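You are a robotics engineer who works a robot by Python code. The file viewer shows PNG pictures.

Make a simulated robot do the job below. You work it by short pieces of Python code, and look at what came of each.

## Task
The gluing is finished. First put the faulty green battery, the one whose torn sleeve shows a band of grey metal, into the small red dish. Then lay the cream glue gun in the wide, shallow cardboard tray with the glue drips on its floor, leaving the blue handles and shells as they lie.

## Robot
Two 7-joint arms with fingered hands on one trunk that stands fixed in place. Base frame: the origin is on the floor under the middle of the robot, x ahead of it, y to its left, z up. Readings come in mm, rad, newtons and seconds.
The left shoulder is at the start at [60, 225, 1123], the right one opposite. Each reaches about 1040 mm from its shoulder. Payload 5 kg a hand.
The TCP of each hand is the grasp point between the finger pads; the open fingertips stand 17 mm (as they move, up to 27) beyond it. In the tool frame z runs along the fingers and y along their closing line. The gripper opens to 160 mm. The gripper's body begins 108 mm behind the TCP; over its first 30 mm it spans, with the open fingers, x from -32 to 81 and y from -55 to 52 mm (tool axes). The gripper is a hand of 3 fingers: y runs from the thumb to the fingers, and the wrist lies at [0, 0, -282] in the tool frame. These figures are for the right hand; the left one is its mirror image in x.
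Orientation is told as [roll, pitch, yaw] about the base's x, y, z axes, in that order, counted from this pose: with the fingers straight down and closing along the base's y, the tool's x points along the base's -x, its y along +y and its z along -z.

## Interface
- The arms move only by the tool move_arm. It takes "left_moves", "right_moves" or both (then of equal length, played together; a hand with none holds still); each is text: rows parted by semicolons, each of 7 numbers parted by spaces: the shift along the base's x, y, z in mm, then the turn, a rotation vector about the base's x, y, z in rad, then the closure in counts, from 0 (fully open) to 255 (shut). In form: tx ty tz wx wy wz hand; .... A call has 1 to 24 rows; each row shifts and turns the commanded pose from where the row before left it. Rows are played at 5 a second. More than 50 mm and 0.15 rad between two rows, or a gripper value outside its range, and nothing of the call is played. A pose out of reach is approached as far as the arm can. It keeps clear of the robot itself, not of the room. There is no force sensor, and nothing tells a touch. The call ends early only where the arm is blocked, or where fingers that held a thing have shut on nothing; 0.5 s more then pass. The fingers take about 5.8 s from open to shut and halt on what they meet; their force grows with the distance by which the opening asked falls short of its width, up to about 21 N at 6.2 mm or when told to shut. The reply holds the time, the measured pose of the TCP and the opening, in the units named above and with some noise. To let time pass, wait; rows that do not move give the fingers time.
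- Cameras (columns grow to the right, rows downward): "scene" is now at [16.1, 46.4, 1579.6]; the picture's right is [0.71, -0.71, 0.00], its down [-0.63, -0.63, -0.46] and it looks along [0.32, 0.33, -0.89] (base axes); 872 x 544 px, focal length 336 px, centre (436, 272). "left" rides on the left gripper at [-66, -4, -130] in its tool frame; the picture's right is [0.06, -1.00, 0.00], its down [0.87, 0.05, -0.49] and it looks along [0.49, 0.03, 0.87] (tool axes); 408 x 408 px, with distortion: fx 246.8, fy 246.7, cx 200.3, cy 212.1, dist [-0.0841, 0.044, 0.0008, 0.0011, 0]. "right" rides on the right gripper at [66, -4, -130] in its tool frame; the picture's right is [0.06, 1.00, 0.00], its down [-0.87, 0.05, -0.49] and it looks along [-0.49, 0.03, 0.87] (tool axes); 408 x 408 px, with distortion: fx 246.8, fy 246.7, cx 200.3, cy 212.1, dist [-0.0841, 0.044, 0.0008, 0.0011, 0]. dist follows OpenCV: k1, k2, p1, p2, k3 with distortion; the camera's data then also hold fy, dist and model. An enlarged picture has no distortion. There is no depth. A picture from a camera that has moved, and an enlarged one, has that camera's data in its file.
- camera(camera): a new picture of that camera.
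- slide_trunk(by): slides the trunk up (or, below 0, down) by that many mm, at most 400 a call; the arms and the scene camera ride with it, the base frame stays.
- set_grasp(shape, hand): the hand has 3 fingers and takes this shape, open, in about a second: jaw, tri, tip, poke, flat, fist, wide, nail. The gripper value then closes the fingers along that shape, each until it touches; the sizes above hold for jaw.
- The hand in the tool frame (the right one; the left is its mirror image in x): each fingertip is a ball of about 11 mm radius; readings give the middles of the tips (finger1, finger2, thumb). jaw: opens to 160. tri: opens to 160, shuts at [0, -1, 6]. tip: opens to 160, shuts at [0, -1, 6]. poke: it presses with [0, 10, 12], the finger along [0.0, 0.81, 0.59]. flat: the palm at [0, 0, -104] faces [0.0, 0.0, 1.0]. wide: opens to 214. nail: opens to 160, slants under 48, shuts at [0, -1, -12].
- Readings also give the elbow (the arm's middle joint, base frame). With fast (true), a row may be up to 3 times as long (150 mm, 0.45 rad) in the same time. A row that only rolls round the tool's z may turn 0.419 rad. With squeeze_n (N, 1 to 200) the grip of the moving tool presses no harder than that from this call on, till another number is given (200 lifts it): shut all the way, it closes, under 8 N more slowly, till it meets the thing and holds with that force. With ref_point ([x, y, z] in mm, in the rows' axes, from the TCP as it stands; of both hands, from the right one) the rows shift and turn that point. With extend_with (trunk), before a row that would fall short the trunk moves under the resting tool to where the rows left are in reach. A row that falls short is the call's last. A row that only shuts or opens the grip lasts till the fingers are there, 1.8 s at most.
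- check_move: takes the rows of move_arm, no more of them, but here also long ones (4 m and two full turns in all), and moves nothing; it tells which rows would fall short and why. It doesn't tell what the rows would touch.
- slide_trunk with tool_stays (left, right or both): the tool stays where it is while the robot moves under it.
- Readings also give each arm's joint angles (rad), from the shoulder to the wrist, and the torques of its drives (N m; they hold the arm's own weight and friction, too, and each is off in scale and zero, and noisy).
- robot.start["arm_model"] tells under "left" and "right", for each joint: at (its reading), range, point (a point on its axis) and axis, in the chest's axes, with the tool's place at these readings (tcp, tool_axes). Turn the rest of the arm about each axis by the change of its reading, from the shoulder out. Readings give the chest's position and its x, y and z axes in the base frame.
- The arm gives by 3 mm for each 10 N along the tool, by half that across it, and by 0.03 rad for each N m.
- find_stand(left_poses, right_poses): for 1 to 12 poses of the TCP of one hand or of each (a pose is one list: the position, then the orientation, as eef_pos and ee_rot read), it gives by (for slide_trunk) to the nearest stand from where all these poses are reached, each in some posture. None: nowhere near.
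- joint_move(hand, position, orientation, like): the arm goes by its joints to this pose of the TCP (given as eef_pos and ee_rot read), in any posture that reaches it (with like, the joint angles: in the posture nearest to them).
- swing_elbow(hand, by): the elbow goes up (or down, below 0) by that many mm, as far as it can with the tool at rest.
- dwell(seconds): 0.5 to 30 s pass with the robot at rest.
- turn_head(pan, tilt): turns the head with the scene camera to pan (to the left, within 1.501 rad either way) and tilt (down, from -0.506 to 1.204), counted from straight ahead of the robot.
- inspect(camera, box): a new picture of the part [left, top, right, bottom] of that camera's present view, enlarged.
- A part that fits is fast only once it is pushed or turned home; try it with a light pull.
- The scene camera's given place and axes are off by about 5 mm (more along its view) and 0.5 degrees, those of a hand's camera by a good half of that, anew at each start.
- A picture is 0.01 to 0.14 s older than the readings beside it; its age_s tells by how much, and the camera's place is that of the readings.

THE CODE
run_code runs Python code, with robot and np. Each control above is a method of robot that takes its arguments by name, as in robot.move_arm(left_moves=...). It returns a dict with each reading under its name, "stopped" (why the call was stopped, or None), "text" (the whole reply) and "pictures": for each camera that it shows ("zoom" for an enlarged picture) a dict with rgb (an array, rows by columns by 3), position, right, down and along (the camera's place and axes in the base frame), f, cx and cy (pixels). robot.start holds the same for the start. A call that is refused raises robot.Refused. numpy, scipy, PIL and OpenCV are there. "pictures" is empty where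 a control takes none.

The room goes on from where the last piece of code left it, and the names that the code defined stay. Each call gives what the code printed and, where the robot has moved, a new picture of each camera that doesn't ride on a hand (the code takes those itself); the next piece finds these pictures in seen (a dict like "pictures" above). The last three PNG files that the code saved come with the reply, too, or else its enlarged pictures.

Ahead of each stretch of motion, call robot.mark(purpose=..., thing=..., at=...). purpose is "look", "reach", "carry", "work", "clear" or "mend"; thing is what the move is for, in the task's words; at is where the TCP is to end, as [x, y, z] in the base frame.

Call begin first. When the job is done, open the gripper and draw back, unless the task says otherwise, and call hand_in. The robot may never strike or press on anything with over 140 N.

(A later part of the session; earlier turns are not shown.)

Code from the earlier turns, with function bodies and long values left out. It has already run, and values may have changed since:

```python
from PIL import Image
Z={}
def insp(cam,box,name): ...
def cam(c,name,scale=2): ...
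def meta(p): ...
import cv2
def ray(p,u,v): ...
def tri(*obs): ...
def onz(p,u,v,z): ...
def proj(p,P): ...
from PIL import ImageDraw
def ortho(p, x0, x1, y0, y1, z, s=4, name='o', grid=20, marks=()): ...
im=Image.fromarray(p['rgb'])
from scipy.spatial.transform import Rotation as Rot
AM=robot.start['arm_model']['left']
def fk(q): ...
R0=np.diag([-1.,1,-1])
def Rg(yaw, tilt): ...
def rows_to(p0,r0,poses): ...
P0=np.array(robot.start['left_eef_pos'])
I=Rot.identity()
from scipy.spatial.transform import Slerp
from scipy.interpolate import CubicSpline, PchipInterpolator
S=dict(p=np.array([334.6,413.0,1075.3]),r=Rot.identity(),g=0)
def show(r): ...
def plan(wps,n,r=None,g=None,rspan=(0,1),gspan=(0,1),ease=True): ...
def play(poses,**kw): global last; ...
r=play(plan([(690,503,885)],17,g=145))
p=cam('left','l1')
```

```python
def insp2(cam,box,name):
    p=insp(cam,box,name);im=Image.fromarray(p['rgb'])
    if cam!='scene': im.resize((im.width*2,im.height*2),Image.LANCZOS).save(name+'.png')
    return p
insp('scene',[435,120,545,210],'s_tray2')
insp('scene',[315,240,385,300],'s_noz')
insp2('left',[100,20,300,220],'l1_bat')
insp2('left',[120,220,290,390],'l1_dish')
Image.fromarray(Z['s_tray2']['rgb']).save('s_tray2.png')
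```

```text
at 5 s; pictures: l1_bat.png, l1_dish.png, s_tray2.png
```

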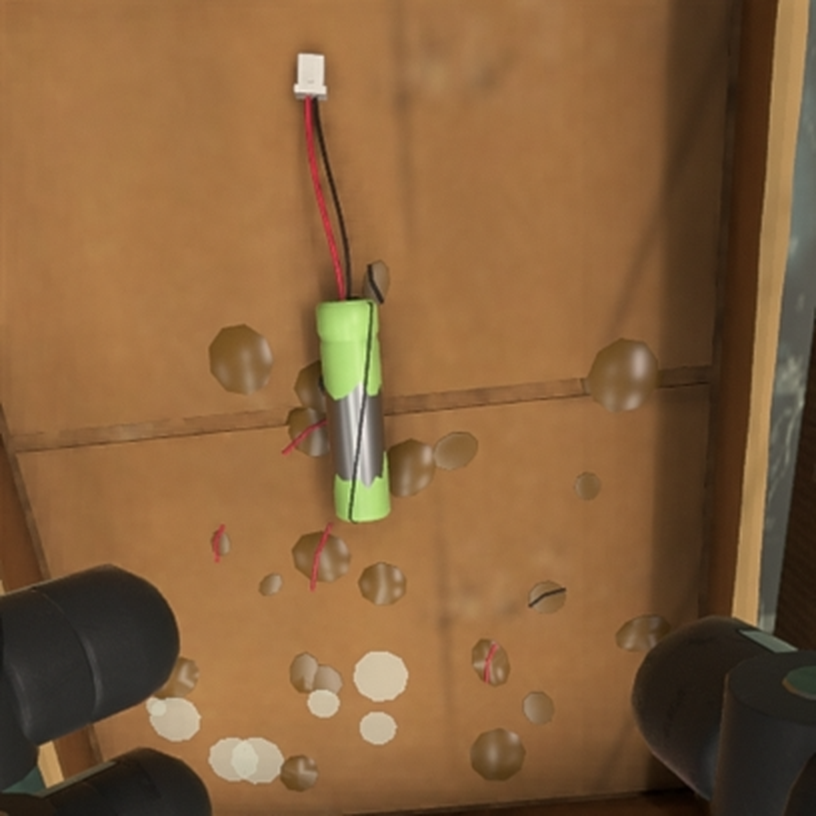

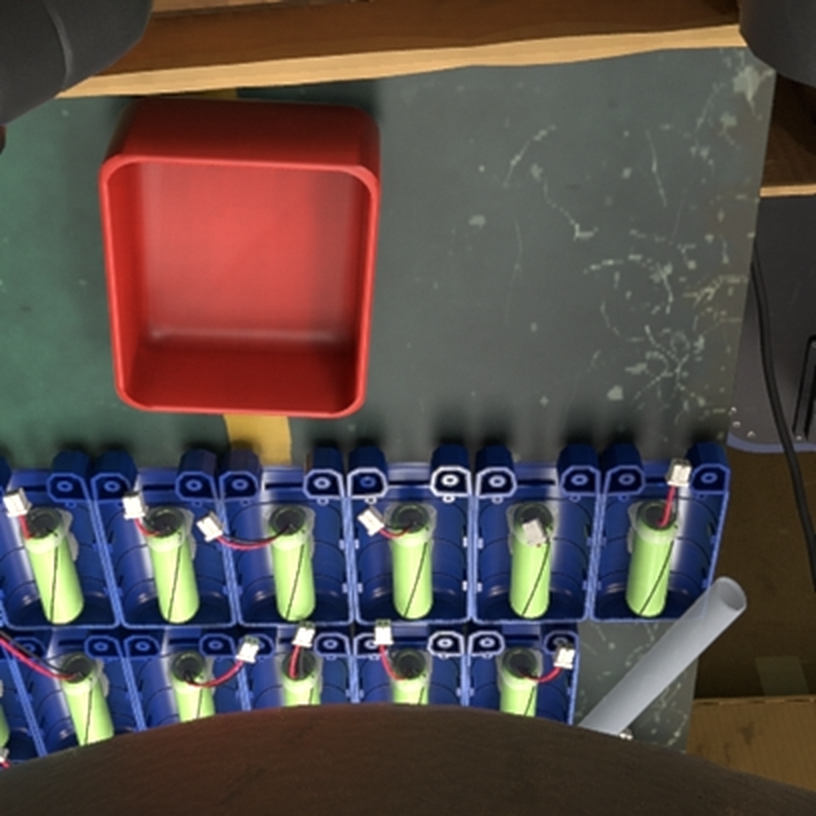

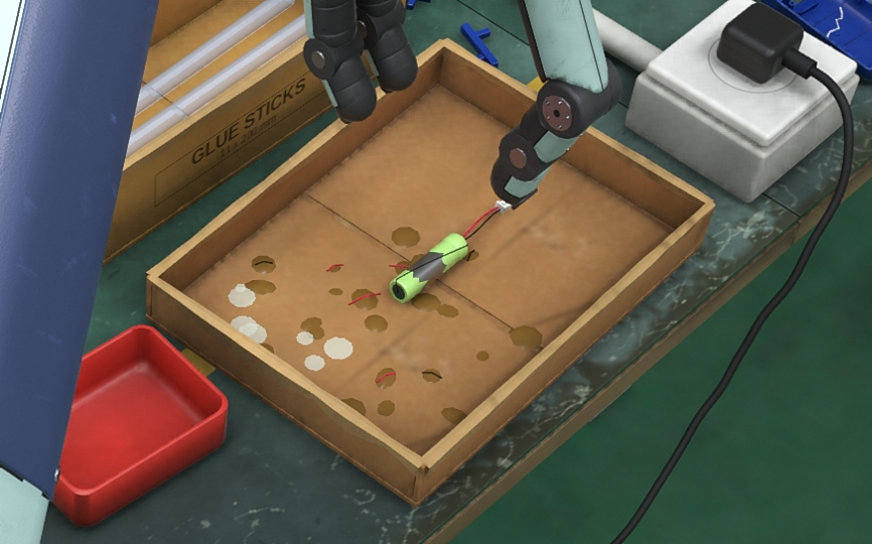

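```python
for a,b in [((338,348),(381,676)),((314,363),(378,728)),((305,338),(323,703)),((241,295),(174,719)),((483,356),(587,486)),((405,237),(240,359)),((526,338),(622,374))]:
    print('floor',tri(('s_tray2',*a),('l1_bat',b[0]/2,b[1]/2)))
print('conn',tri(('s_tray',479,196),('l1_bat',311/2,77/2)))
print('lug LL',tri(('l_dish',325,153.5),('l1_dish',709/2,478/2)))
print('lug LL b',tri(('l_dish',579/2,309/2),('l1_dish',622/2,479/2)))
print('lug LL c',tri(('l_dish',430/2,310/2),('l1_dish',450/2,480/2)))
print('lug LL d',tri(('l_dish',213/2,316/2),('l1_dish',194/2,485/2)))
print('conn LL',tri(('l_dish',307,135),('l1_dish',679/2,473/2)))
print('stick LL',tri(('l_dish',325,175),('l1_dish',730/2,594/2)))
print('dish corner',tri(('s_tray2',226,402),('l1_dish',374/2,172/2)),tri(('s_tray2',143,327),('l1_dish',108/2,160/2)))
print('dish corner LL',tri(('l_dish',327/2,147/2),('l1_dish',357/2,412/2)))
for z in (744,748):
    print('bat',onz('l1_bat',347/2,301/2,z+8),onz('l1_bat',362/2,517/2,z+8),onz('l1_bat',311/2,54/2,z+6), np.linalg.norm(onz('l1_bat',334/2,490/2,z+8)-onz('l1_bat',388/2,487/2,z+8)))
print('dish rim',[onz('l1_dish',u/2,v/2,768) for u,v in [(240,159),(240,415),(102,200),(116,385),(379,200),(366,385)]])
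print('tray rim',[onz('s_tray2',u,v,777) for u,v in [(146,273),(421,471),(715,202),(447,39)]])
Image.fromarray(Z['s_noz']['rgb']).save('s_noz.png')
```

```text
floor (array([647.11, 511.73, 754.26]), [3.4, 3.4])
floor (array([630.42, 513.86, 754.11]), [3.5, 3.5])
floor (array([639.81, 529.13, 754.58]), [3.6, 3.6])
floor (array([637.61, 573.63, 755.79]), [3.2, 3.2])
floor (array([697.53, 453.45, 753.14]), [3.7, 3.7])
floor (array([733.35, 539.91, 754.43]), [3.4, 3.4])
floor (array([724.3 , 445.52, 752.13]), [3.5, 3.5])
conn (array([788.85, 515.92, 755.41]), [3.8, 3.8])
lug LL (array([406.17, 410.87, 762.8 ]), [0.5, 0.5])
lug LL b (array([407.12, 439.75, 762.38]), [1.0, 1.0])
lug LL c (array([410.55, 498.71, 762.63]), [0.5, 0.5])
lug LL d (array([413.85, 585.84, 762.86]), [0.6, 0.6])
conn LL (array([419.34, 423.7 , 769.99]), [0.3, 0.3])
stick LL (array([391.9 , 411.26, 794.57]), [0.1, 0.1])
dish corner (array([561.12, 512.8 , 778.98]), [2.3, 2.3]) (array([568.9 , 581.09, 777.5 ]), [3.5, 3.5])
dish corner LL (array([463.16, 525.31, 775.65]), [1.5, 1.5])
bat [742.94 515.69 752.  ] [690.91 516.56 752.  ] [791.63 519.12 750.  ] 14.350246885670868
bat [743.13 515.44 756.  ] [691.9 516.3 756. ] [791.08 518.83 754.  ] 14.130488127850416
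dish rim [array([557.49, 551.99, 768.  ]), array([454.06, 565.  , 768.  ]), array([545.36, 592.41, 768.  ]), array([470.36, 601.98, 768.  ]), array([540.49, 514.94, 768.  ]), array([465.42, 523.91, 768.  ])]
tray rim [array([597.01, 603.05, 777.  ]), array([599.59, 411.3 , 777.  ]), array([853.78, 421.27, 777.  ]), array([848.2 , 608.63, 777.  ])]
at 5 s; pictures: s_noz.png
```

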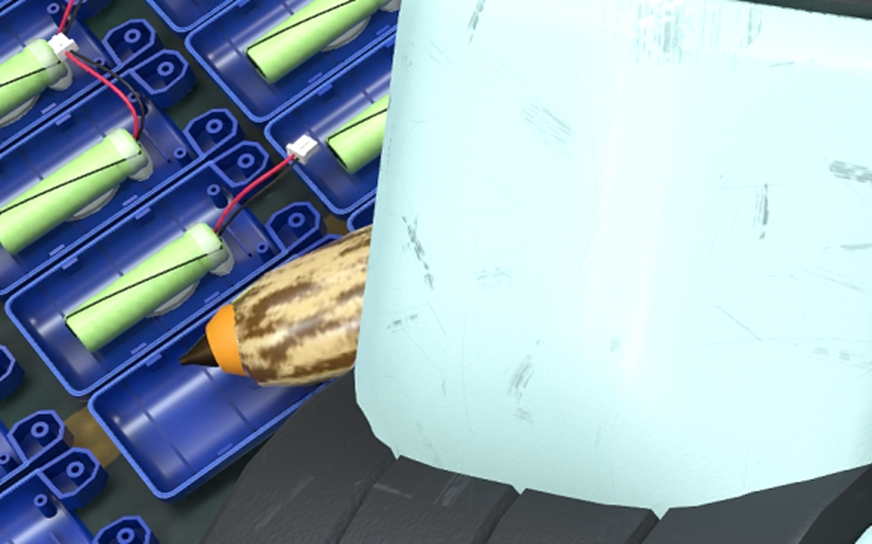

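```python
POSE={'l0':robot.start,'l1':last}
robot.mark(purpose='reach',thing='faulty green battery',at=[718,516,760])
r=play(plan([(710,511,845),(718.5,515.5,800)],9,g=214))
POSE['l2']=r
p=cam('left','l2');print(meta(p))
insp2('left',[100,60,300,260],'l2_bat')
insp('scene',[460,130,530,185],'s2_bat');
```

```text
t 7.2 stopped None pos [717.0, 516.1, 798.4] rot [0.001, 0.002, 0.0] gap 27.5
 tips [[-15.5, 22.9, -12.6], [14.7, 23.0, -12.5], [0.4, -26.3, -12.2]] q [0.438, 1.094, 0.063, 0.845, -0.785, 1.292, 0.974] tau [-10.01, -34.71, 3.3, -6.94, 0.04, 0.01, -0.04] elbow [400.3, 420.1, 1211.5] chest [0.7, 0.8, 1124.3]
{'position': array([784.6, 511.2, 927.5]), 'right': array([-0.06, -1.  , -0.  ]), 'down': array([-0.87,  0.05,  0.49]), 'along': array([-0.49,  0.03, -0.87]), 'f': 246.8, 'cx': 200.3, 'cy': 212.1, 'fy': 246.7, 'dist': array([-0.08,  0.04,  0.  ,  0.  ,  0.  ]), 'model': 'radial', 'age_s': 0.039}
at 7 s; pictures: scene, l2.png, l2_bat.png, s2_bat.png
```

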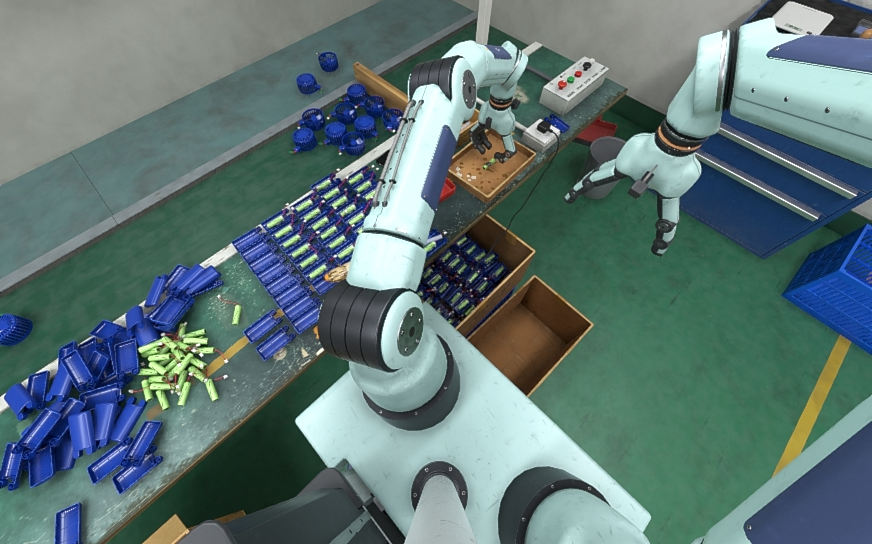

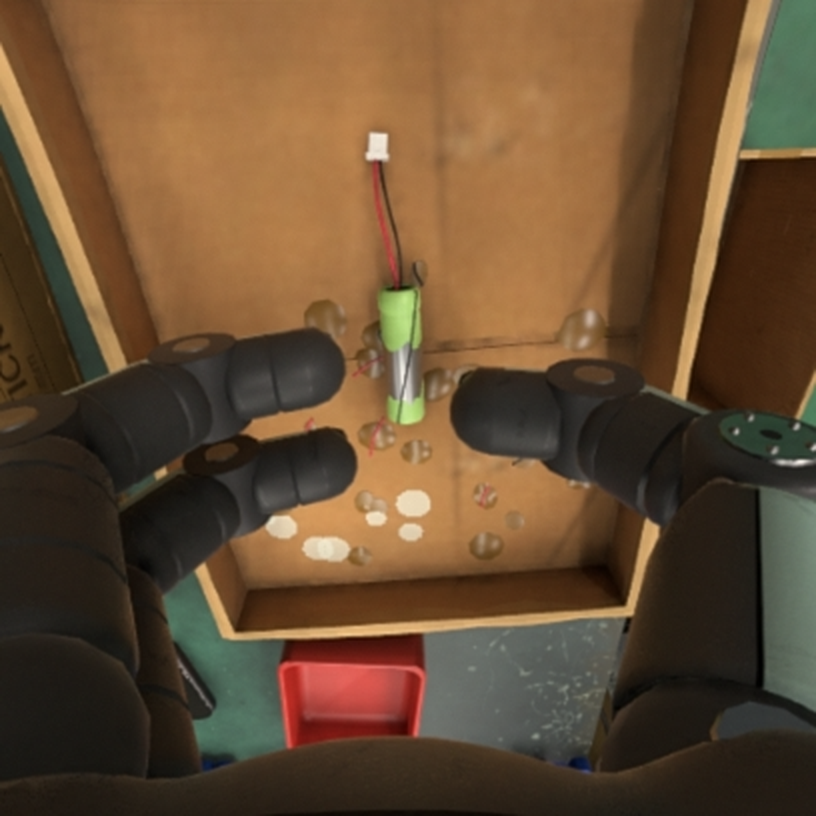

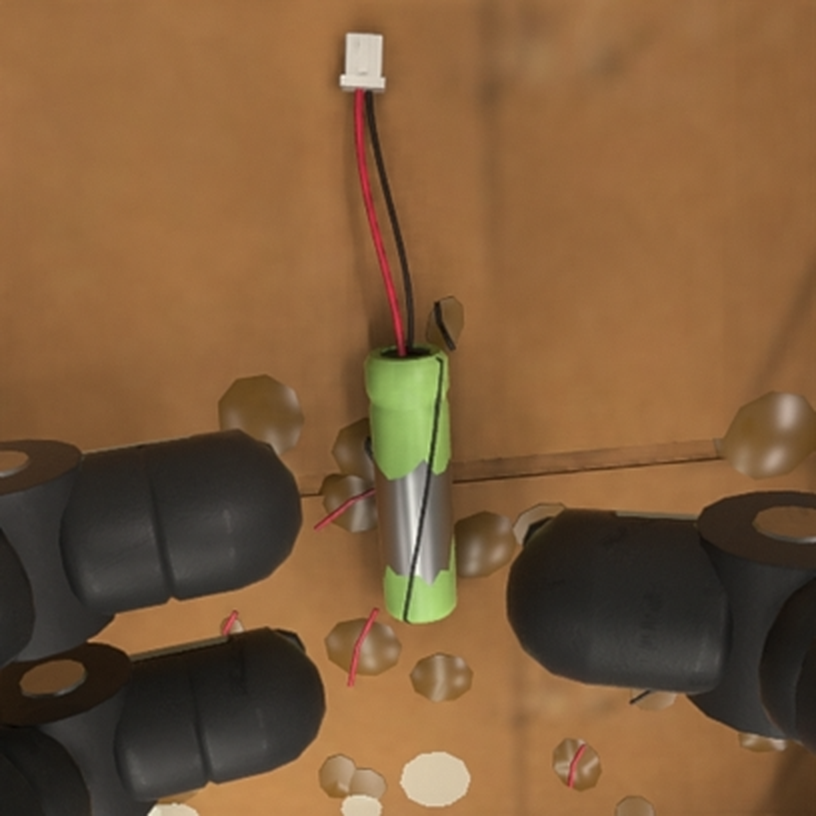

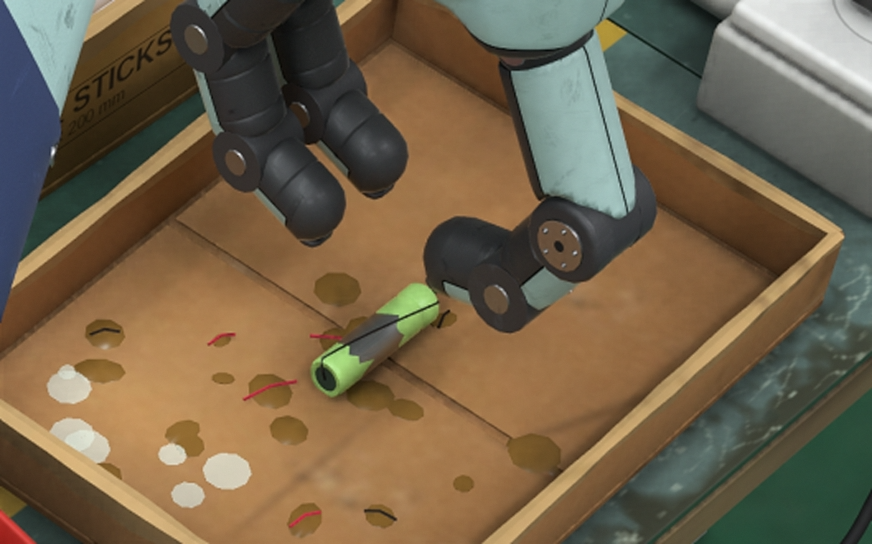

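```python
from scipy.optimize import least_squares
h=lambda n,u,v:(n,u/2,v/2)
OBS={
'd1':[('s_tray2',338,348),h('l1_bat',381,676),h('l2_bat',435.5,779),('s2_bat',227,470)],
'd2':[('s_tray2',314,363),h('l1_bat',378,728),('s2_bat',188,495),h('l2',410.5,532)],
'd3':[('s_tray2',305,338),h('l1_bat',323,703),('s2_bat',173,454),h('l2',375.5,518.5)],
'd4':[('s_tray2',405,237),h('l1_bat',240,359),h('l2_bat',261,415),('s2_bat',338,289)],
'd5':[('s_tray2',526,338),h('l1_bat',622,374),h('l2_bat',771,434),('s2_bat',533,453)],
'd6':[h('l1_bat',382,583),h('l2_bat',441,677),('s2_bat',289,430)],
'd7':[h('l1_bat',490,662),h('l2_bat',577,764),('s2_bat',306,518)],
'w1':[h('l1_bat',283,452),h('l2_bat',315,528),('s2_bat',310,336)],
'conn':[('s_tray',479,196),h('l1_bat',311,77),h('l2_bat',363,63)],
'lug1':[('l_dish',325,153.5),h('l1_dish',709,478),('s_gun',708,167)],
'lug2':[h('l_dish',579,309),h('l1_dish',622,479),('s_gun',636,105)],
'lug3':[h('l_dish',430,310),h('l1_dish',450,480)],
'lug4':[h('l_dish',213,316),h('l1_dish',194,485)],
'lug5':[('s_gun',341,412),('l_gun',236,75)],
'c2':[('l_dish',307,135),h('l1_dish',679,473),('s_gun',708,122)],
'c1':[('s_gun',385,369),('l_gun',229.5,36.5)],
'stick':[('l_dish',325,175),h('l1_dish',730,594),('s_gun',685,146)],
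'screw':[('s_gun',237,326),('l_gun',163.5,128.5)],
'entry':[('s_gun',296,288),('l_gun',151.5,64)],
'noz':[('s_noz',181,362),h('l_gun2',90,685)],
}
def adj(p,x):
    p=dict(p);is_s=p['position'][2]>1500;d=x[:6] if is_s else x[6:12]
    M=np.array([p['right'],p['down'],p['along']]).T
    M2=M@Rot.from_rotvec(d[3:]).as_matrix()
    p['position']=p['position']+M@d[:3];p['right'],p['down'],p['along']=M2.T
    return p
def BA():
    global X,PT
    names=list(OBS);x0=np.r_[np.zeros(12),np.concatenate([tri(*OBS[n])[0] for n in names])]
    def res(x):
        out=list(x[:12]/np.array([4,4,7,.007,.007,.007,2.2,2.2,4,.004,.004,.004]));C={}
        for i,n in enumerate(names):
            P=x[12+3*i:15+3*i]
            for c,u,v in OBS[n]:
                if c not in C: C[c]=adj(Z[c],x)
                out+=list((proj(C[c],P)-[u,v])/C[c]['f']/0.0015)
        return np.array(out)
    s=least_squares(res,x0,x_scale='jac');X=s.x[:12];PT={n:s.x[12+3*i:15+3*i] for i,n in enumerate(names)}
    print('rms',np.sqrt(np.mean(s.fun**2)),'scene',X[:3],X[3:6]*57.3,'hand',X[6:9],X[9:]*57.3)
    cov=np.linalg.inv(s.jac.T@s.jac)
    for i,n in enumerate(names): print(n,PT[n],np.sqrt(np.diag(cov))[12+3*i:15+3*i])
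BA()
A=lambda n:adj(Z[n],X)
def onx(p,u,v,x):
    o,d=ray(p,u,v);return o+d*(x-o[0])/d[0]
tcp=np.array(last['left_eef_pos'])
print('thumb DIP',onx(A('l2'),593/2,374/2,tcp[0]+13)-tcp,onx(A('s2_bat'),497,300,tcp[0]-13)-tcp)
print('thumb PIP',onx(A('l2'),772/2,435/2,tcp[0]+15)-tcp,onx(A('s2_bat'),560,246,tcp[0]-15)-tcp)
print('f DIP',onx(A('l2'),187/2,346/2,tcp[0]+27)-tcp,onx(A('l2'),218/2,452/2,tcp[0]-3)-tcp,onx(A('s2_bat'),236,163,tcp[0]-27)-tcp)
def tipsW(r):
    R=Rot.from_euler('xyz',r['left_ee_rot']).as_matrix()@R0
    return np.array(r['left_eef_pos'])+np.array(r['left_fingertips'])@R.T
def drawballs(n,Ps,rad=11,name=None,sc=2):
    p=A(n);im=Image.fromarray(p['rgb']);im=im.resize((im.width*sc,im.height*sc),Image.LANCZOS);d=ImageDraw.Draw(im)
    for P in Ps:
        w=P-p['position'];w/=np.linalg.norm(w);a=np.cross(w,[0.3,0.5,0.1]);a/=np.linalg.norm(a);b=np.cross(w,a)
        d.line([tuple(proj(p,P+rad*(a*np.cos(t)+b*np.sin(t)))*sc) for t in np.linspace(0,6.29,40)],fill=(255,255,0))
    im.save((name or n+'_b')+'.png')
drawballs('l2_bat',tipsW(last));drawballs('s2_bat',tipsW(last),sc=1)
```

```text
rms 0.869839952614407 scene [ 1.11 -1.14 -1.04] [-0.14 -0.21 -0.37] hand [-0.07  0.14  1.53] [ 0.07  0.62 -0.09]
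d1 [644.77 511.83 752.27] [2.71 2.17 3.49]
d2 [627.97 513.91 752.17] [2.72 2.18 3.48]
d3 [637.21 529.44 752.38] [2.72 2.17 3.5 ]
d4 [731.05 540.35 752.54] [2.6  2.15 3.7 ]
d5 [722.23 446.31 752.8 ] [2.59 2.19 3.52]
d6 [672.38 509.54 752.64] [2.69 2.16 3.57]
d7 [647.45 480.07 752.73] [2.71 2.18 3.51]
w1 [708.52 532.56 753.34] [2.64 2.15 3.67]
conn [785.73 517.   756.52] [2.5  2.13 4.11]
lug1 [405.67 406.67 761.63] [2.73 2.29 3.44]
lug2 [406.52 436.53 761.97] [2.73 2.29 3.43]
lug3 [409.48 494.64 760.92] [2.76 2.3  3.43]
lug4 [412.1  581.81 760.36] [2.78 2.3  3.42]
lug5 [218.33 427.41 758.69] [2.87 2.44 4.65]
c2 [418.69 419.65 768.71] [2.72 2.28 3.42]
c1 [242.81 429.23 761.28] [2.82 2.42 4.62]
stick [391.32 407.19 793.41] [2.69 2.27 3.43]
screw [204.68 467.43 796.19] [2.86 2.46 4.47]
entry [236.55 471.93 781.17] [2.82 2.46 4.57]
noz [ 74.3  541.68 772.76] [3.41 2.79 4.96]
thumb DIP [ 13.   -53.01  11.06] [-13.   -54.5   22.92]
thumb PIP [ 15.   -75.52  47.87] [-15.   -72.84  58.5 ]
f DIP [27.   50.17 11.72] [-3.   48.41 14.36] [-27.    42.34  22.76]
at 7 s; pictures: l2_bat_b.png, s2_bat_b.png
```

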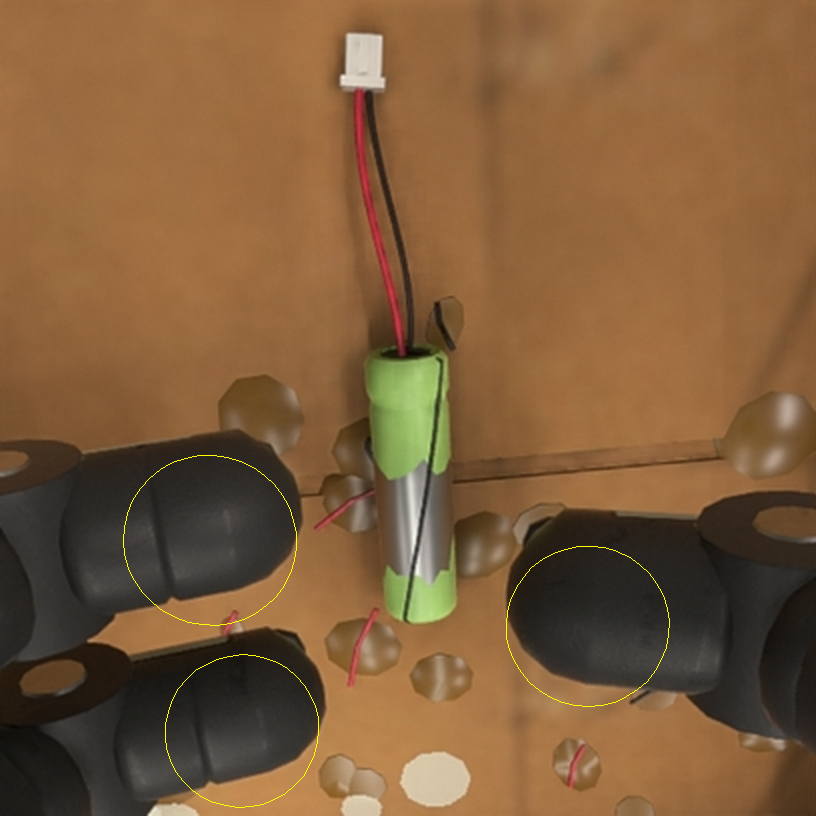

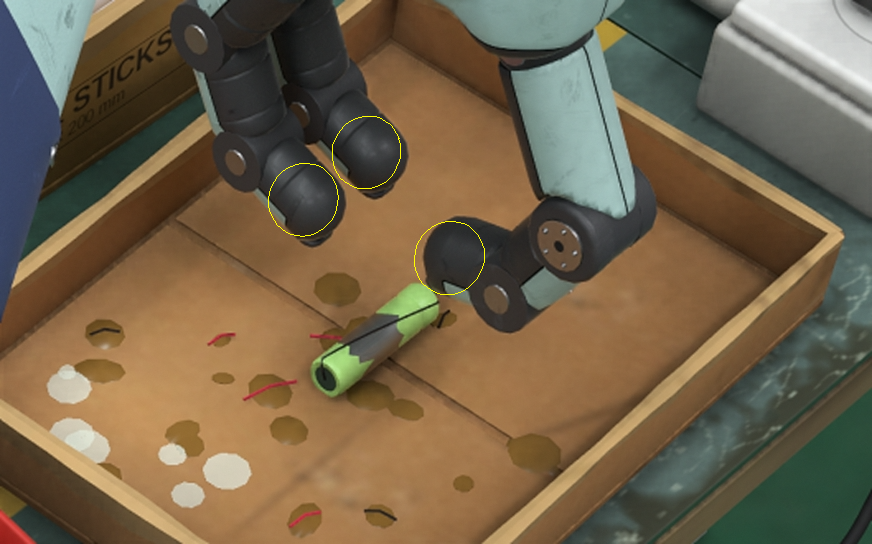

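```python
TW=tipsW(last)
REF=[(TW[0],h('l2_bat',214,517)),(TW[1],h('l2_bat',248,706)),(TW[2],h('l2_bat',594,598)),(TW[0],('s2_bat',372,156)),(TW[1],('s2_bat',308,203)),(TW[2],('s2_bat',461,254))]
def BA(pr=True):
    global X,PT
    names=list(OBS);x0=np.r_[np.zeros(12),np.concatenate([tri(*OBS[n])[0] for n in names])]
    def res(x):
        out=list(x[:12]/np.array([4,4,7,.007,.007,.007,2.2,2.2,4,.004,.004,.004]));C={}
        def g(c):
            if c not in C: C[c]=adj(Z[c],x)
            return C[c]
        for i,n in enumerate(names):
            P=x[12+3*i:15+3*i]
            for c,u,v in OBS[n]: out+=list((proj(g(c),P)-[u,v])/g(c)['f']/0.0015)
        for P,(c,u,v) in REF: out+=list((proj(g(c),P)-[u,v])/g(c)['f']*np.linalg.norm(P-g(c)['position'])/0.8)
        return np.array(out)
    s=least_squares(res,x0,x_scale='jac');X=s.x[:12];PT={n:s.x[12+3*i:15+3*i] for i,n in enumerate(names)}
    print('rms',np.sqrt(np.mean(s.fun**2)),'scene',X[:3],X[3:6]*57.3,'hand',X[6:9],X[9:]*57.3)
    cov=np.linalg.inv(s.jac.T@s.jac)
    if pr:
        for i,n in enumerate(names): print(n,PT[n],np.sqrt(np.diag(cov))[12+3*i:15+3*i])
BA()
print('thumb DIP',onx(A('l2'),593/2,374/2,tcp[0]+13)-tcp,onx(A('s2_bat'),497,300,tcp[0]-13)-tcp)
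print('thumb PIP',onx(A('l2'),772/2,435/2,tcp[0]+15)-tcp,onx(A('s2_bat'),560,246,tcp[0]-15)-tcp)
print('f DIP',onx(A('l2'),187/2,346/2,tcp[0]+27)-tcp,onx(A('l2'),218/2,452/2,tcp[0]-3)-tcp,onx(A('s2_bat'),236,163,tcp[0]-27)-tcp)
zf=PT['d1'][2]
print('bat',onz(A('l2_bat'),406/2,350/2,zf+7),onz(A('l2_bat'),421/2,603/2,zf+7),onz(A('l2_bat'),364/2,34/2,zf+4))
print('dish corner',tri((A('s_tray2'),226,402),(A('l1_dish'),374/2,172/2)),tri((A('s_tray2'),143,327),(A('l1_dish'),108/2,160/2)),tri((A('l_dish'),327/2,147/2),(A('l1_dish'),357/2,412/2)))
print('tray corner',tri((A('s_tray2'),146,273),(A('l2'),226/2,638/2)),tri((A('s_tray2'),421,471),(A('l2'),633/2,616/2)))
print('table',tri((A('a'),240,404),(A('l_dish'),107,74)))
ortho(A('l1_dish'),430,620,490,640,776,s=5,name='o',grid=10);
ortho(A('l2_bat'),660,800,460,570,zf+7,s=6,name='o2',grid=10);
```

```text
rms 0.8949715031431353 scene [ 0.23  0.51 -1.6 ] [-0.03 -0.34 -0.24] hand [-0.75  3.44  1.34] [ 0.04  0.59 -0.09]
d1 [641.86 512.81 754.08] [0.73 0.51 1.07]
d2 [625.08 514.9  754.01] [0.77 0.53 1.07]
d3 [634.33 530.43 754.23] [0.75 0.52 1.08]
d4 [728.17 541.33 754.23] [0.53 0.5  1.26]
d5 [719.3 447.2 754.4] [0.54 0.58 1.1 ]
d6 [669.47 510.51 754.4 ] [0.76 0.5  1.28]
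d7 [644.51 481.04 754.5 ] [0.82 0.55 1.23]
w1 [705.62 533.53 755.06] [0.64 0.5  1.4 ]
conn [782.89 517.94 757.99] [0.55 0.45 1.98]
lug1 [402.68 407.72 763.57] [0.83 0.78 1.37]
lug2 [403.55 437.58 763.93] [0.83 0.78 1.35]
lug3 [406.49 495.68 762.85] [0.86 0.79 1.33]
lug4 [409.13 582.85 762.32] [0.89 0.82 1.3 ]
lug5 [215.68 428.48 761.47] [1.32 1.08 3.16]
c2 [415.71 420.69 770.63] [0.81 0.76 1.31]
c1 [240.11 430.28 764.02] [1.22 1.05 3.14]
stick [388.36 408.23 795.36] [0.78 0.75 1.38]
screw [202.12 468.39 798.96] [1.37 1.1  2.96]
entry [233.92 472.88 783.96] [1.25 1.11 3.09]
noz [ 72.13 542.53 775.89] [2.1  1.56 3.38]
thumb DIP [ 13.   -49.57  19.  ] [-13.   -51.9   21.14]
thumb PIP [ 15.  -70.8  54. ] [-15.   -70.42  56.78]
f DIP [27.   47.22 21.71] [-3.   47.2  20.75] [-27.    45.22  21.38]
bat [740.16 513.8  761.08] [691.13 513.66 761.08] [786.58 517.44 758.08]
dish corner (array([555.67, 513.5 , 779.36]), [0.8, 0.8]) (array([562.91, 582.23, 777.05]), [0.4, 0.4]) (array([458.88, 522.77, 775.58]), [1.2, 1.2])
tray corner (array([587.96, 604.06, 780.81]), [0.8, 0.8]) (array([591.63, 414.72, 780.57]), [0.8, 0.8])
table (array([465.46, 570.53, 749.05]), [1.3, 1.3])
at 7 s; pictures: o.png, o2.png
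```

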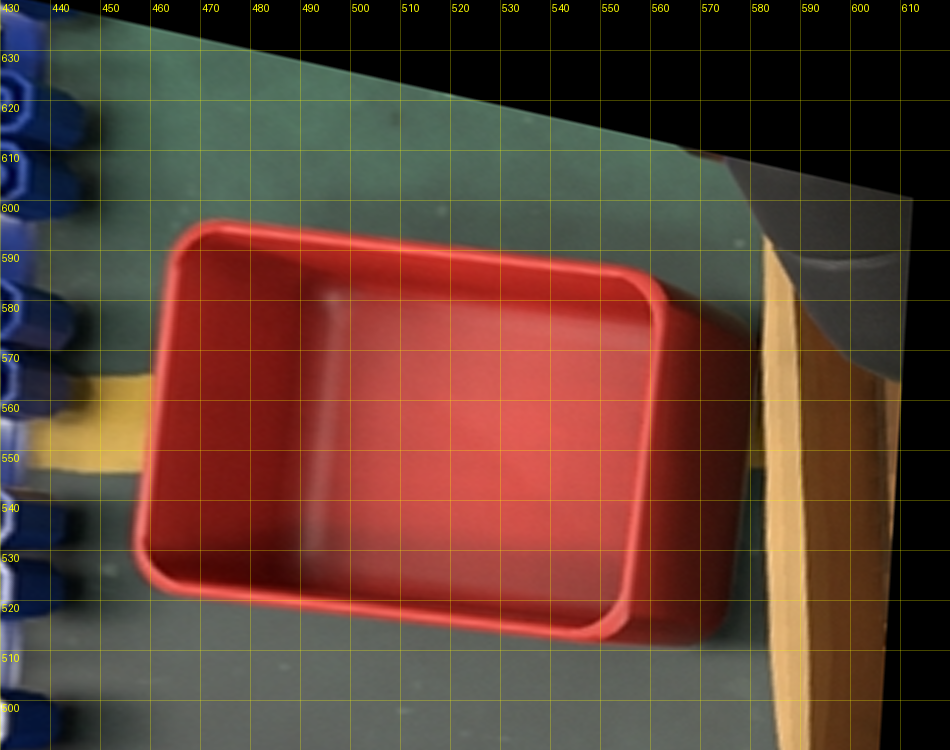

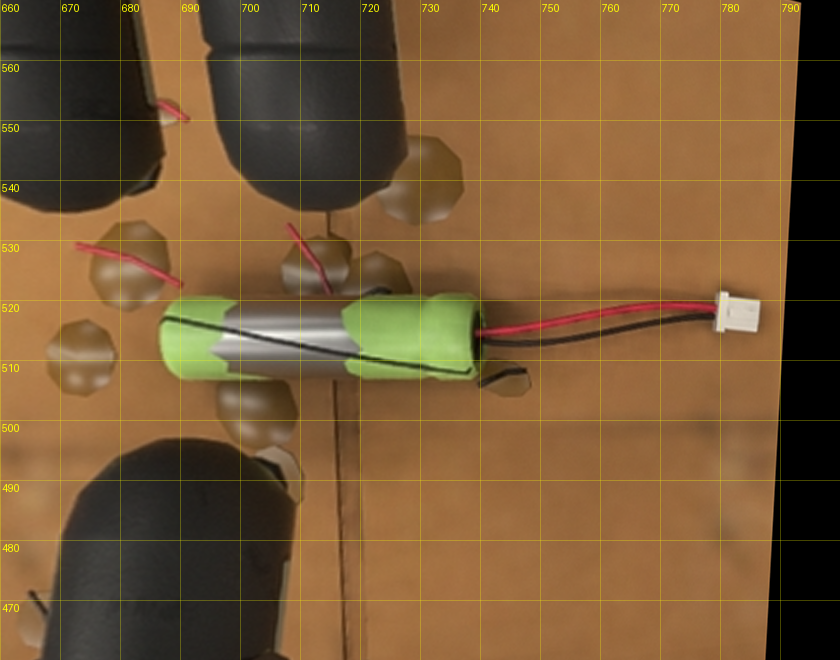

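```python
robot.mark(purpose='reach',thing='faulty green battery',at=[715,515,753])
r=play(plan([(716.2,514.8,754.0)],7))
insp2('left',[120,100,280,260],'l3_bat')
insp('scene',[460,135,530,190],'s3_bat');
```

```text
t 9.0 stopped None pos [717.1, 515.6, 754.5] rot [0.001, 0.003, 0.0] gap 26.8
 tips [[-14.6, 24.0, -12.3], [14.7, 23.6, -12.1], [0.7, -25.3, -12.6]] q [0.469, 1.169, 0.096, 0.813, -0.813, 1.243, 1.002] tau [-9.76, -35.06, 3.69, -6.37, 0.13, -0.01, -0.02] elbow [405.9, 425.5, 1178.5] chest [0.7, 0.7, 1123.9]
at 9 s; pictures: scene, l3_bat.png, s3_bat.png
```

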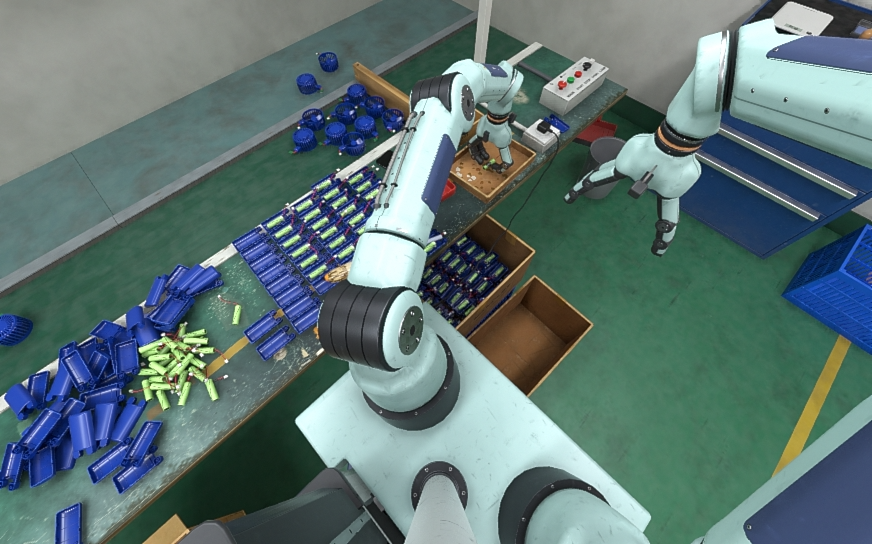

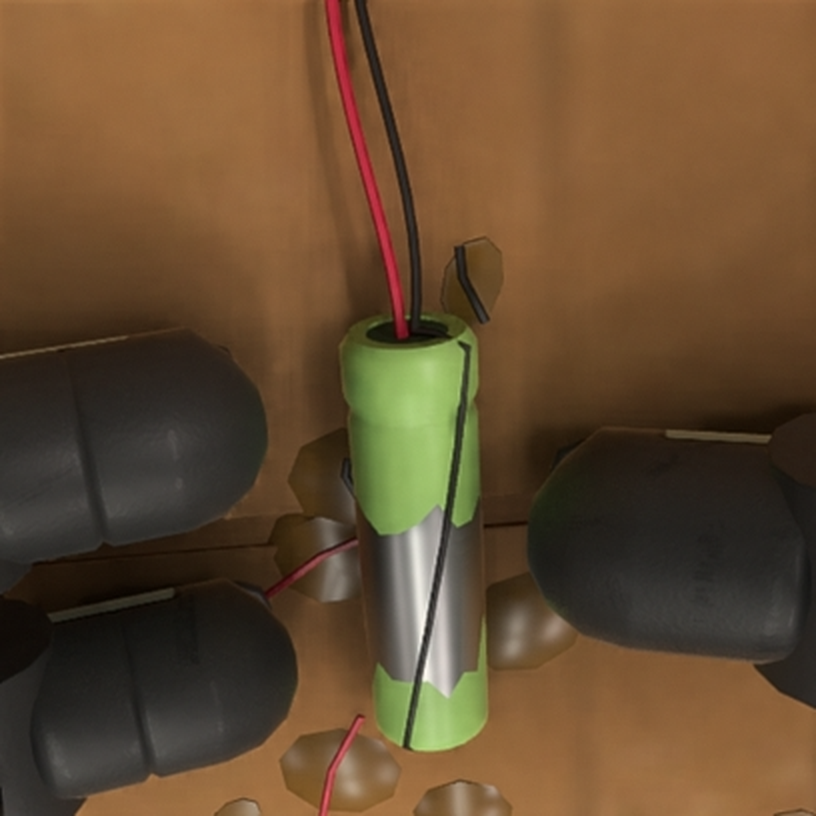

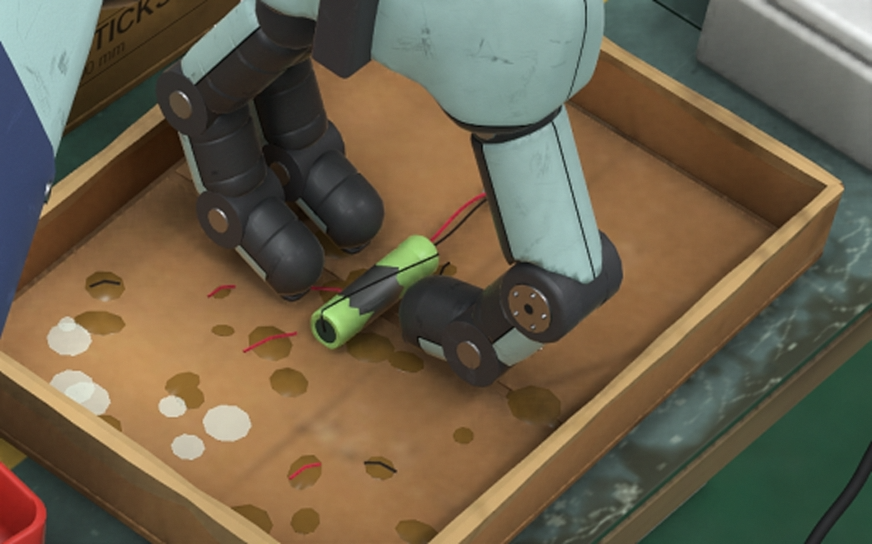

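```python
OBS['w1'].append(('s3_bat',312,289))
OBS['w2']=[h('l1_bat',330,525),h('l2_bat',375,610),h('l3_bat',360,717),('s3_bat',297,334),('s2_bat',297,382)]
OBS['w3']=[h('l1_bat',370,265),h('l2_bat',437,301),h('l3_bat',459,247)]
OBS['w4']=[h('l1_bat',382,302),h('l2_bat',453,349),h('l3_bat',486,322)]
BA(False)
for n in ('w2','w3','w4','d1'): print(n,PT[n])
print(tipsW(last))
print('nail',tri((A('s3_bat'),293,299),(A('l3_bat'),258/2,590/2)))
print('nail',onx(A('s3_bat'),293,300,702.4),onx(A('s3_bat'),353,252,731.7))
```

```text
rms 0.8978656726901224 scene [ 0.31  0.66 -1.99] [-0.02 -0.38 -0.17] hand [-0.37  3.22  1.28] [-0.03  0.47 -0.08]
w2 [686.53 523.39 755.47]
w3 [746.8  508.37 757.63]
w4 [738.97 505.93 758.73]
d1 [641.76 512.95 754.09]
[[731.74 539.59 766.78]
 [702.44 539.19 766.67]
 [716.44 490.29 767.08]]
nail (array([702.06, 536.21, 749.45]), [0.9, 0.9])
nail [702.4  537.34 748.62] [731.7  536.64 750.45]
at 9 s; pictures: none, as the robot has not moved
```

```python
robot.mark(purpose='reach',thing='faulty green battery',at=[716,515,753])
r=play([(S['p']+[0,0,-1],I,S['g']),(S['p']+[0,0,-1],I,255)],squeeze_n=5)
insp2('left',[120,100,280,260],'l4_bat')
insp('scene',[460,135,530,190],'s4_bat');
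```

```text
t 10.5 stopped None pos [716.2, 516.8, 752.8] rot [0.001, 0.002, 0.0] gap 10.4
 tips [[-14.5, 16.0, -11.4], [15.5, 14.8, -12.3], [-0.3, -17.7, -13.6]] q [0.469, 1.166, 0.096, 0.822, -0.812, 1.234, 1.007] tau [-9.99, -34.42, 3.31, -6.69, -0.01, 0.1, -0.04] elbow [405.0, 426.3, 1179.8] chest [0.7, 0.6, 1123.9]
at 11 s; pictures: scene, l4_bat.png, s4_bat.png
```

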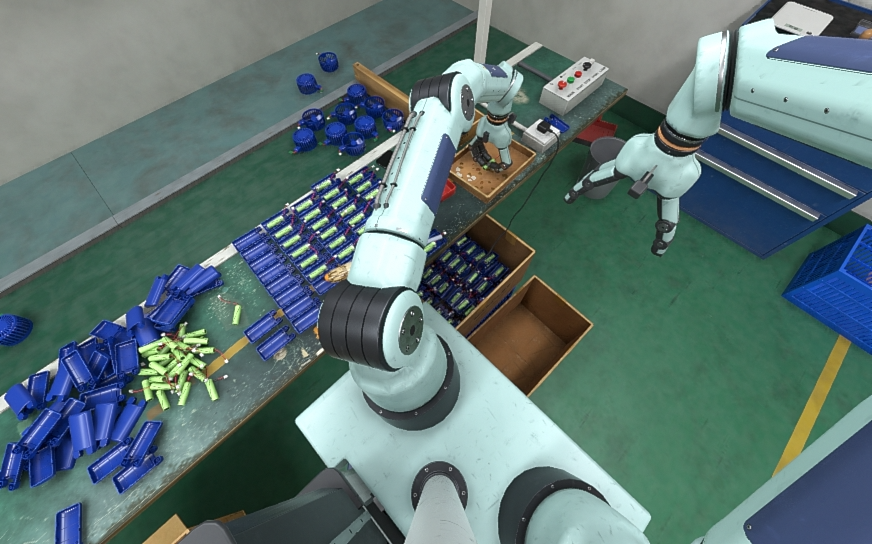

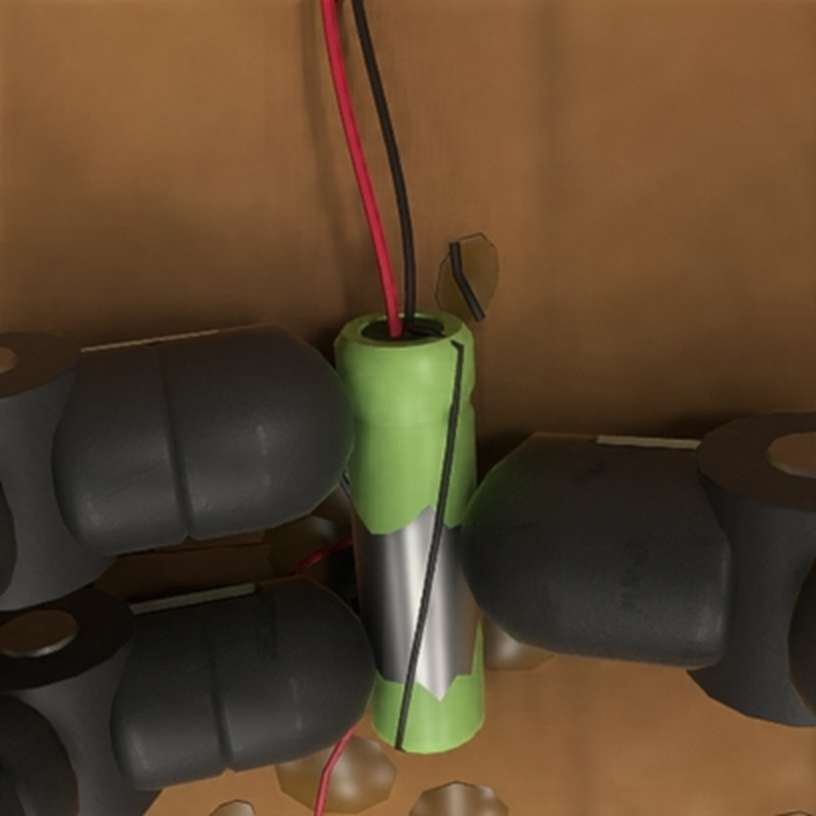

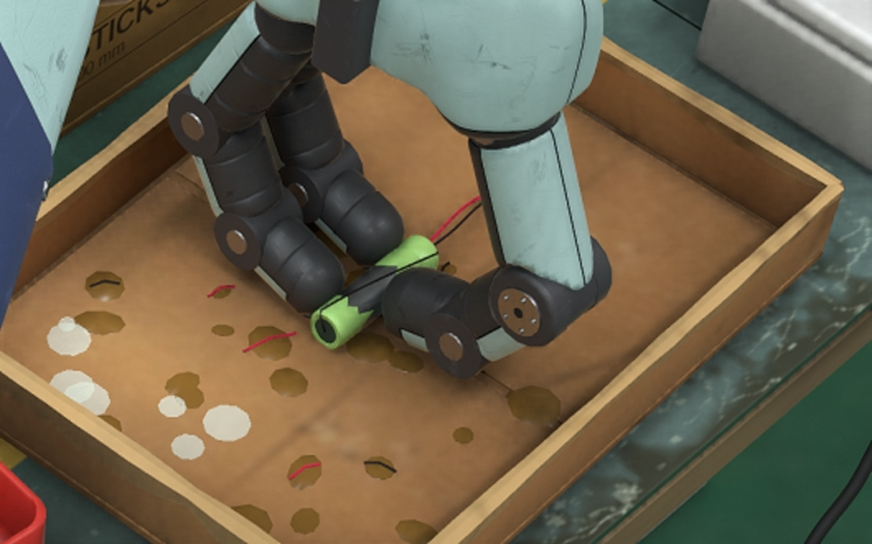

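```python
robot.mark(purpose='carry',thing='faulty green battery',at=[497,560,773])
r=play([(S['p']+[0,0,8*i],I,255) for i in range(1,7)])
insp2('left',[80,40,320,280],'l5_bat')
insp('scene',[450,125,530,195],'s5_bat');
# model: dish frame, origin at the middle of its floor
def rr(u,v,a,b,c):
    q=np.stack([np.abs(u)-a+c,np.abs(v)-b+c],-1);return np.linalg.norm(np.maximum(q,0),axis=-1)+np.minimum(q.max(-1),0)-c
def fingers(op):
    out=[]
    for x,sg,tip,dip,pip,rad in ((15,1,15.5,39.5,60,11.5),(-15,1,15.5,39.5,60,11.5),(0,-1,17.7,43,65,12.5)):
        a=np.array([x,sg*(tip+op),12.4]);b=np.array([x,sg*(dip+op),20.5]);c=np.array([x,sg*(pip+op),55])
        for t in np.linspace(0,1,7): out.append([*(a+(b-a)*t),rad]);out.append([*(b+(c-b)*t),rad+.5])
    return np.array(out)
FG=np.r_[fingers(0),fingers(4)]
BODY=np.array([[s,-1.5+y,7.7+z] for s in (-26.5,23.5) for y,z in ((7,0),(-7,0),(0,7),(0,-7))]);CON=np.array([[70.3,y,4] for y in (-1,5)])
def ev(x):
    R=Rot.from_euler('ZYX',x[3:6]).as_matrix();F=FG[:,:3]@R.T+x[:3]
    d=np.hypot(np.maximum(np.abs(rr(F[:,0],F[:,1],49,36.5,10))-1,0),np.maximum(F[:,2]-24,0))-FG[:,3]
    B=BODY@R.T+x[:3];C=CON@R.T+x[:3]
    return B[:,2].mean()-7,np.r_[d,F[:,2]-FG[:,3]],-rr(B[:,0],B[:,1],48,35.5,9),-rr(C[:,0],C[:,1],48,35.5,9),np.r_[C[:,2],B[:,2]]
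from scipy.optimize import minimize
for lead in (1,0):
  for y0 in (-1.5,-0.9,-0.5,-0.2,0,0.3,0.6):
    cons=[dict(type='ineq',fun=lambda x:(lambda e:np.r_[e[1]-1,e[2]-3,e[4]-1,(e[3]-1 if lead else [])])(ev(x)))]
    s=minimize(lambda x:ev(x)[0],[-17,0,28,y0,0,0],constraints=cons,bounds=[(-40,40),(-30,30),(0,40),(-1.7,1.7),(-.5,.5),(-.5,.5)],method='SLSQP',options=dict(maxiter=60))
    print(lead,s.success,round(s.fun,1),s.x)
```

```text
t 12.1 stopped None pos [716.7, 514.6, 799.3] rot [0.001, 0.002, 0.0] gap 10.5
 tips [[-14.5, 16.0, -11.4], [15.5, 14.8, -12.3], [-0.3, -17.7, -13.6]] q [0.445, 1.084, 0.086, 0.864, -0.806, 1.285, 0.991] tau [-10.21, -33.81, 3.21, -7.12, -0.06, 0.15, -0.12] elbow [400.4, 425.4, 1212.0] chest [0.8, 0.5, 1123.9]
1 True 19.7 [-18.47   5.01  18.84  -0.59   0.22   0.01]
1 False -1.0 [40.  30.   0.  -1.7  0.5  0.5]
1 True 19.7 [-18.41   5.01  18.84  -0.59   0.22   0.01]
1 True 19.6 [-16.8    6.57  18.81  -0.62   0.24   0.02]
1 True 19.6 [-16.89   6.57  18.81  -0.62   0.24   0.02]
1 True 23.2 [-16.21  -6.65  23.25  -0.38  -0.3    0.01]
1 True 23.5 [-15.53   1.1   24.06   0.15  -0.41   0.05]
0 True 14.5 [-16.58 -10.49  14.35  -1.3   -0.25  -0.27]
0 True 16.6 [-11.58  -0.44  15.66  -0.96   0.26  -0.06]
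0 True 14.5 [-16.58 -10.49  14.35  -1.3   -0.25  -0.27]
0 True 15.1 [-18.64   0.38  14.99   1.7   -0.08   0.19]
0 True 15.1 [-18.64   0.32  14.99   1.7   -0.08   0.19]
0 True 15.5 [-21.94  -4.83  15.52   1.7   -0.08   0.24]
0 True 15.5 [-21.94  -1.57  15.52   1.7   -0.08   0.24]
at 12 s; pictures: scene, l5_bat.png, s5_bat.png
```

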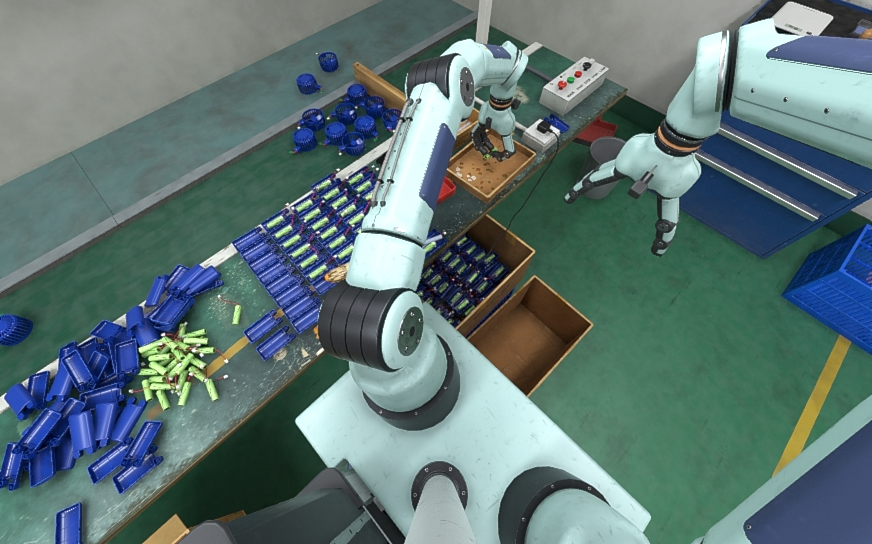

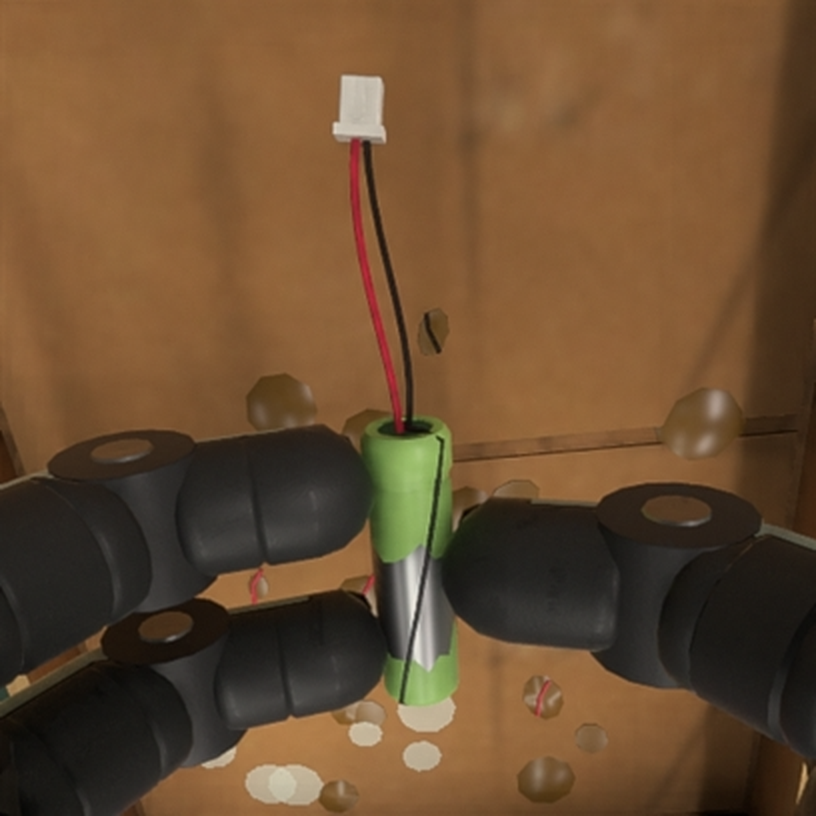

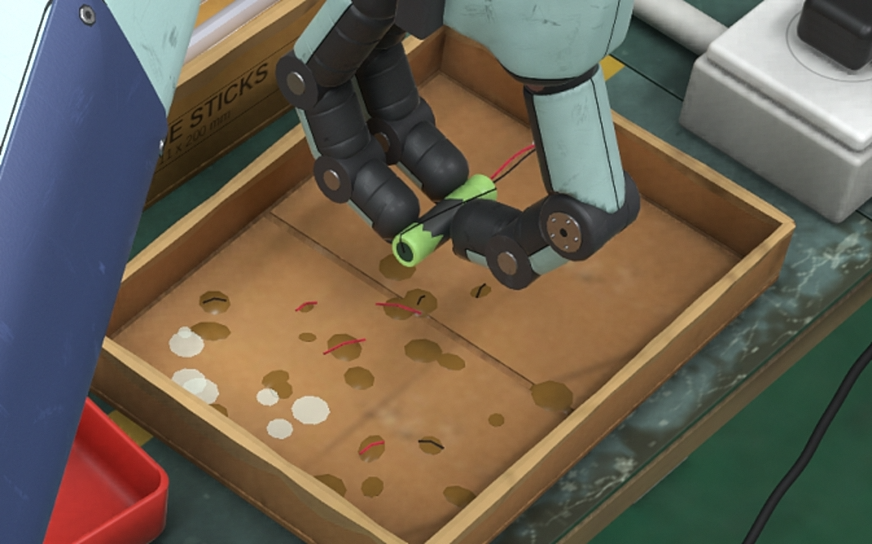

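```python
robot.mark(purpose='carry',thing='faulty green battery',at=[493,562,772])
Rd=Rot.from_euler('ZYX',[-0.708,0.2,0])
r=play(plan([(600,540,815),(510,558,806),(493.4,561.8,794)],14,r=Rd))
cam('left','l6')
p=insp2('left',[50,20,350,320],'l6_d')
ortho(A('l6'),430,620,490,640,776,s=5,name='o',grid=10);
```

```text
t 15.3 stopped None pos [493.9, 563.2, 793.5] rot [-0.003, 0.205, -0.707] gap 9.1
 tips [[-14.9, 14.5, -11.2], [14.6, 14.9, -12.0], [0.9, -17.9, -13.0]] q [0.592, 0.709, 0.042, 1.667, -1.009, 0.93, 0.641] tau [-7.26, -28.89, 3.58, -4.77, -0.17, 0.28, -0.06] elbow [303.5, 472.9, 1331.6] chest [0.4, -0.2, 1123.6]
at 15 s; pictures: scene, l6.png, l6_d.png, o.png
```

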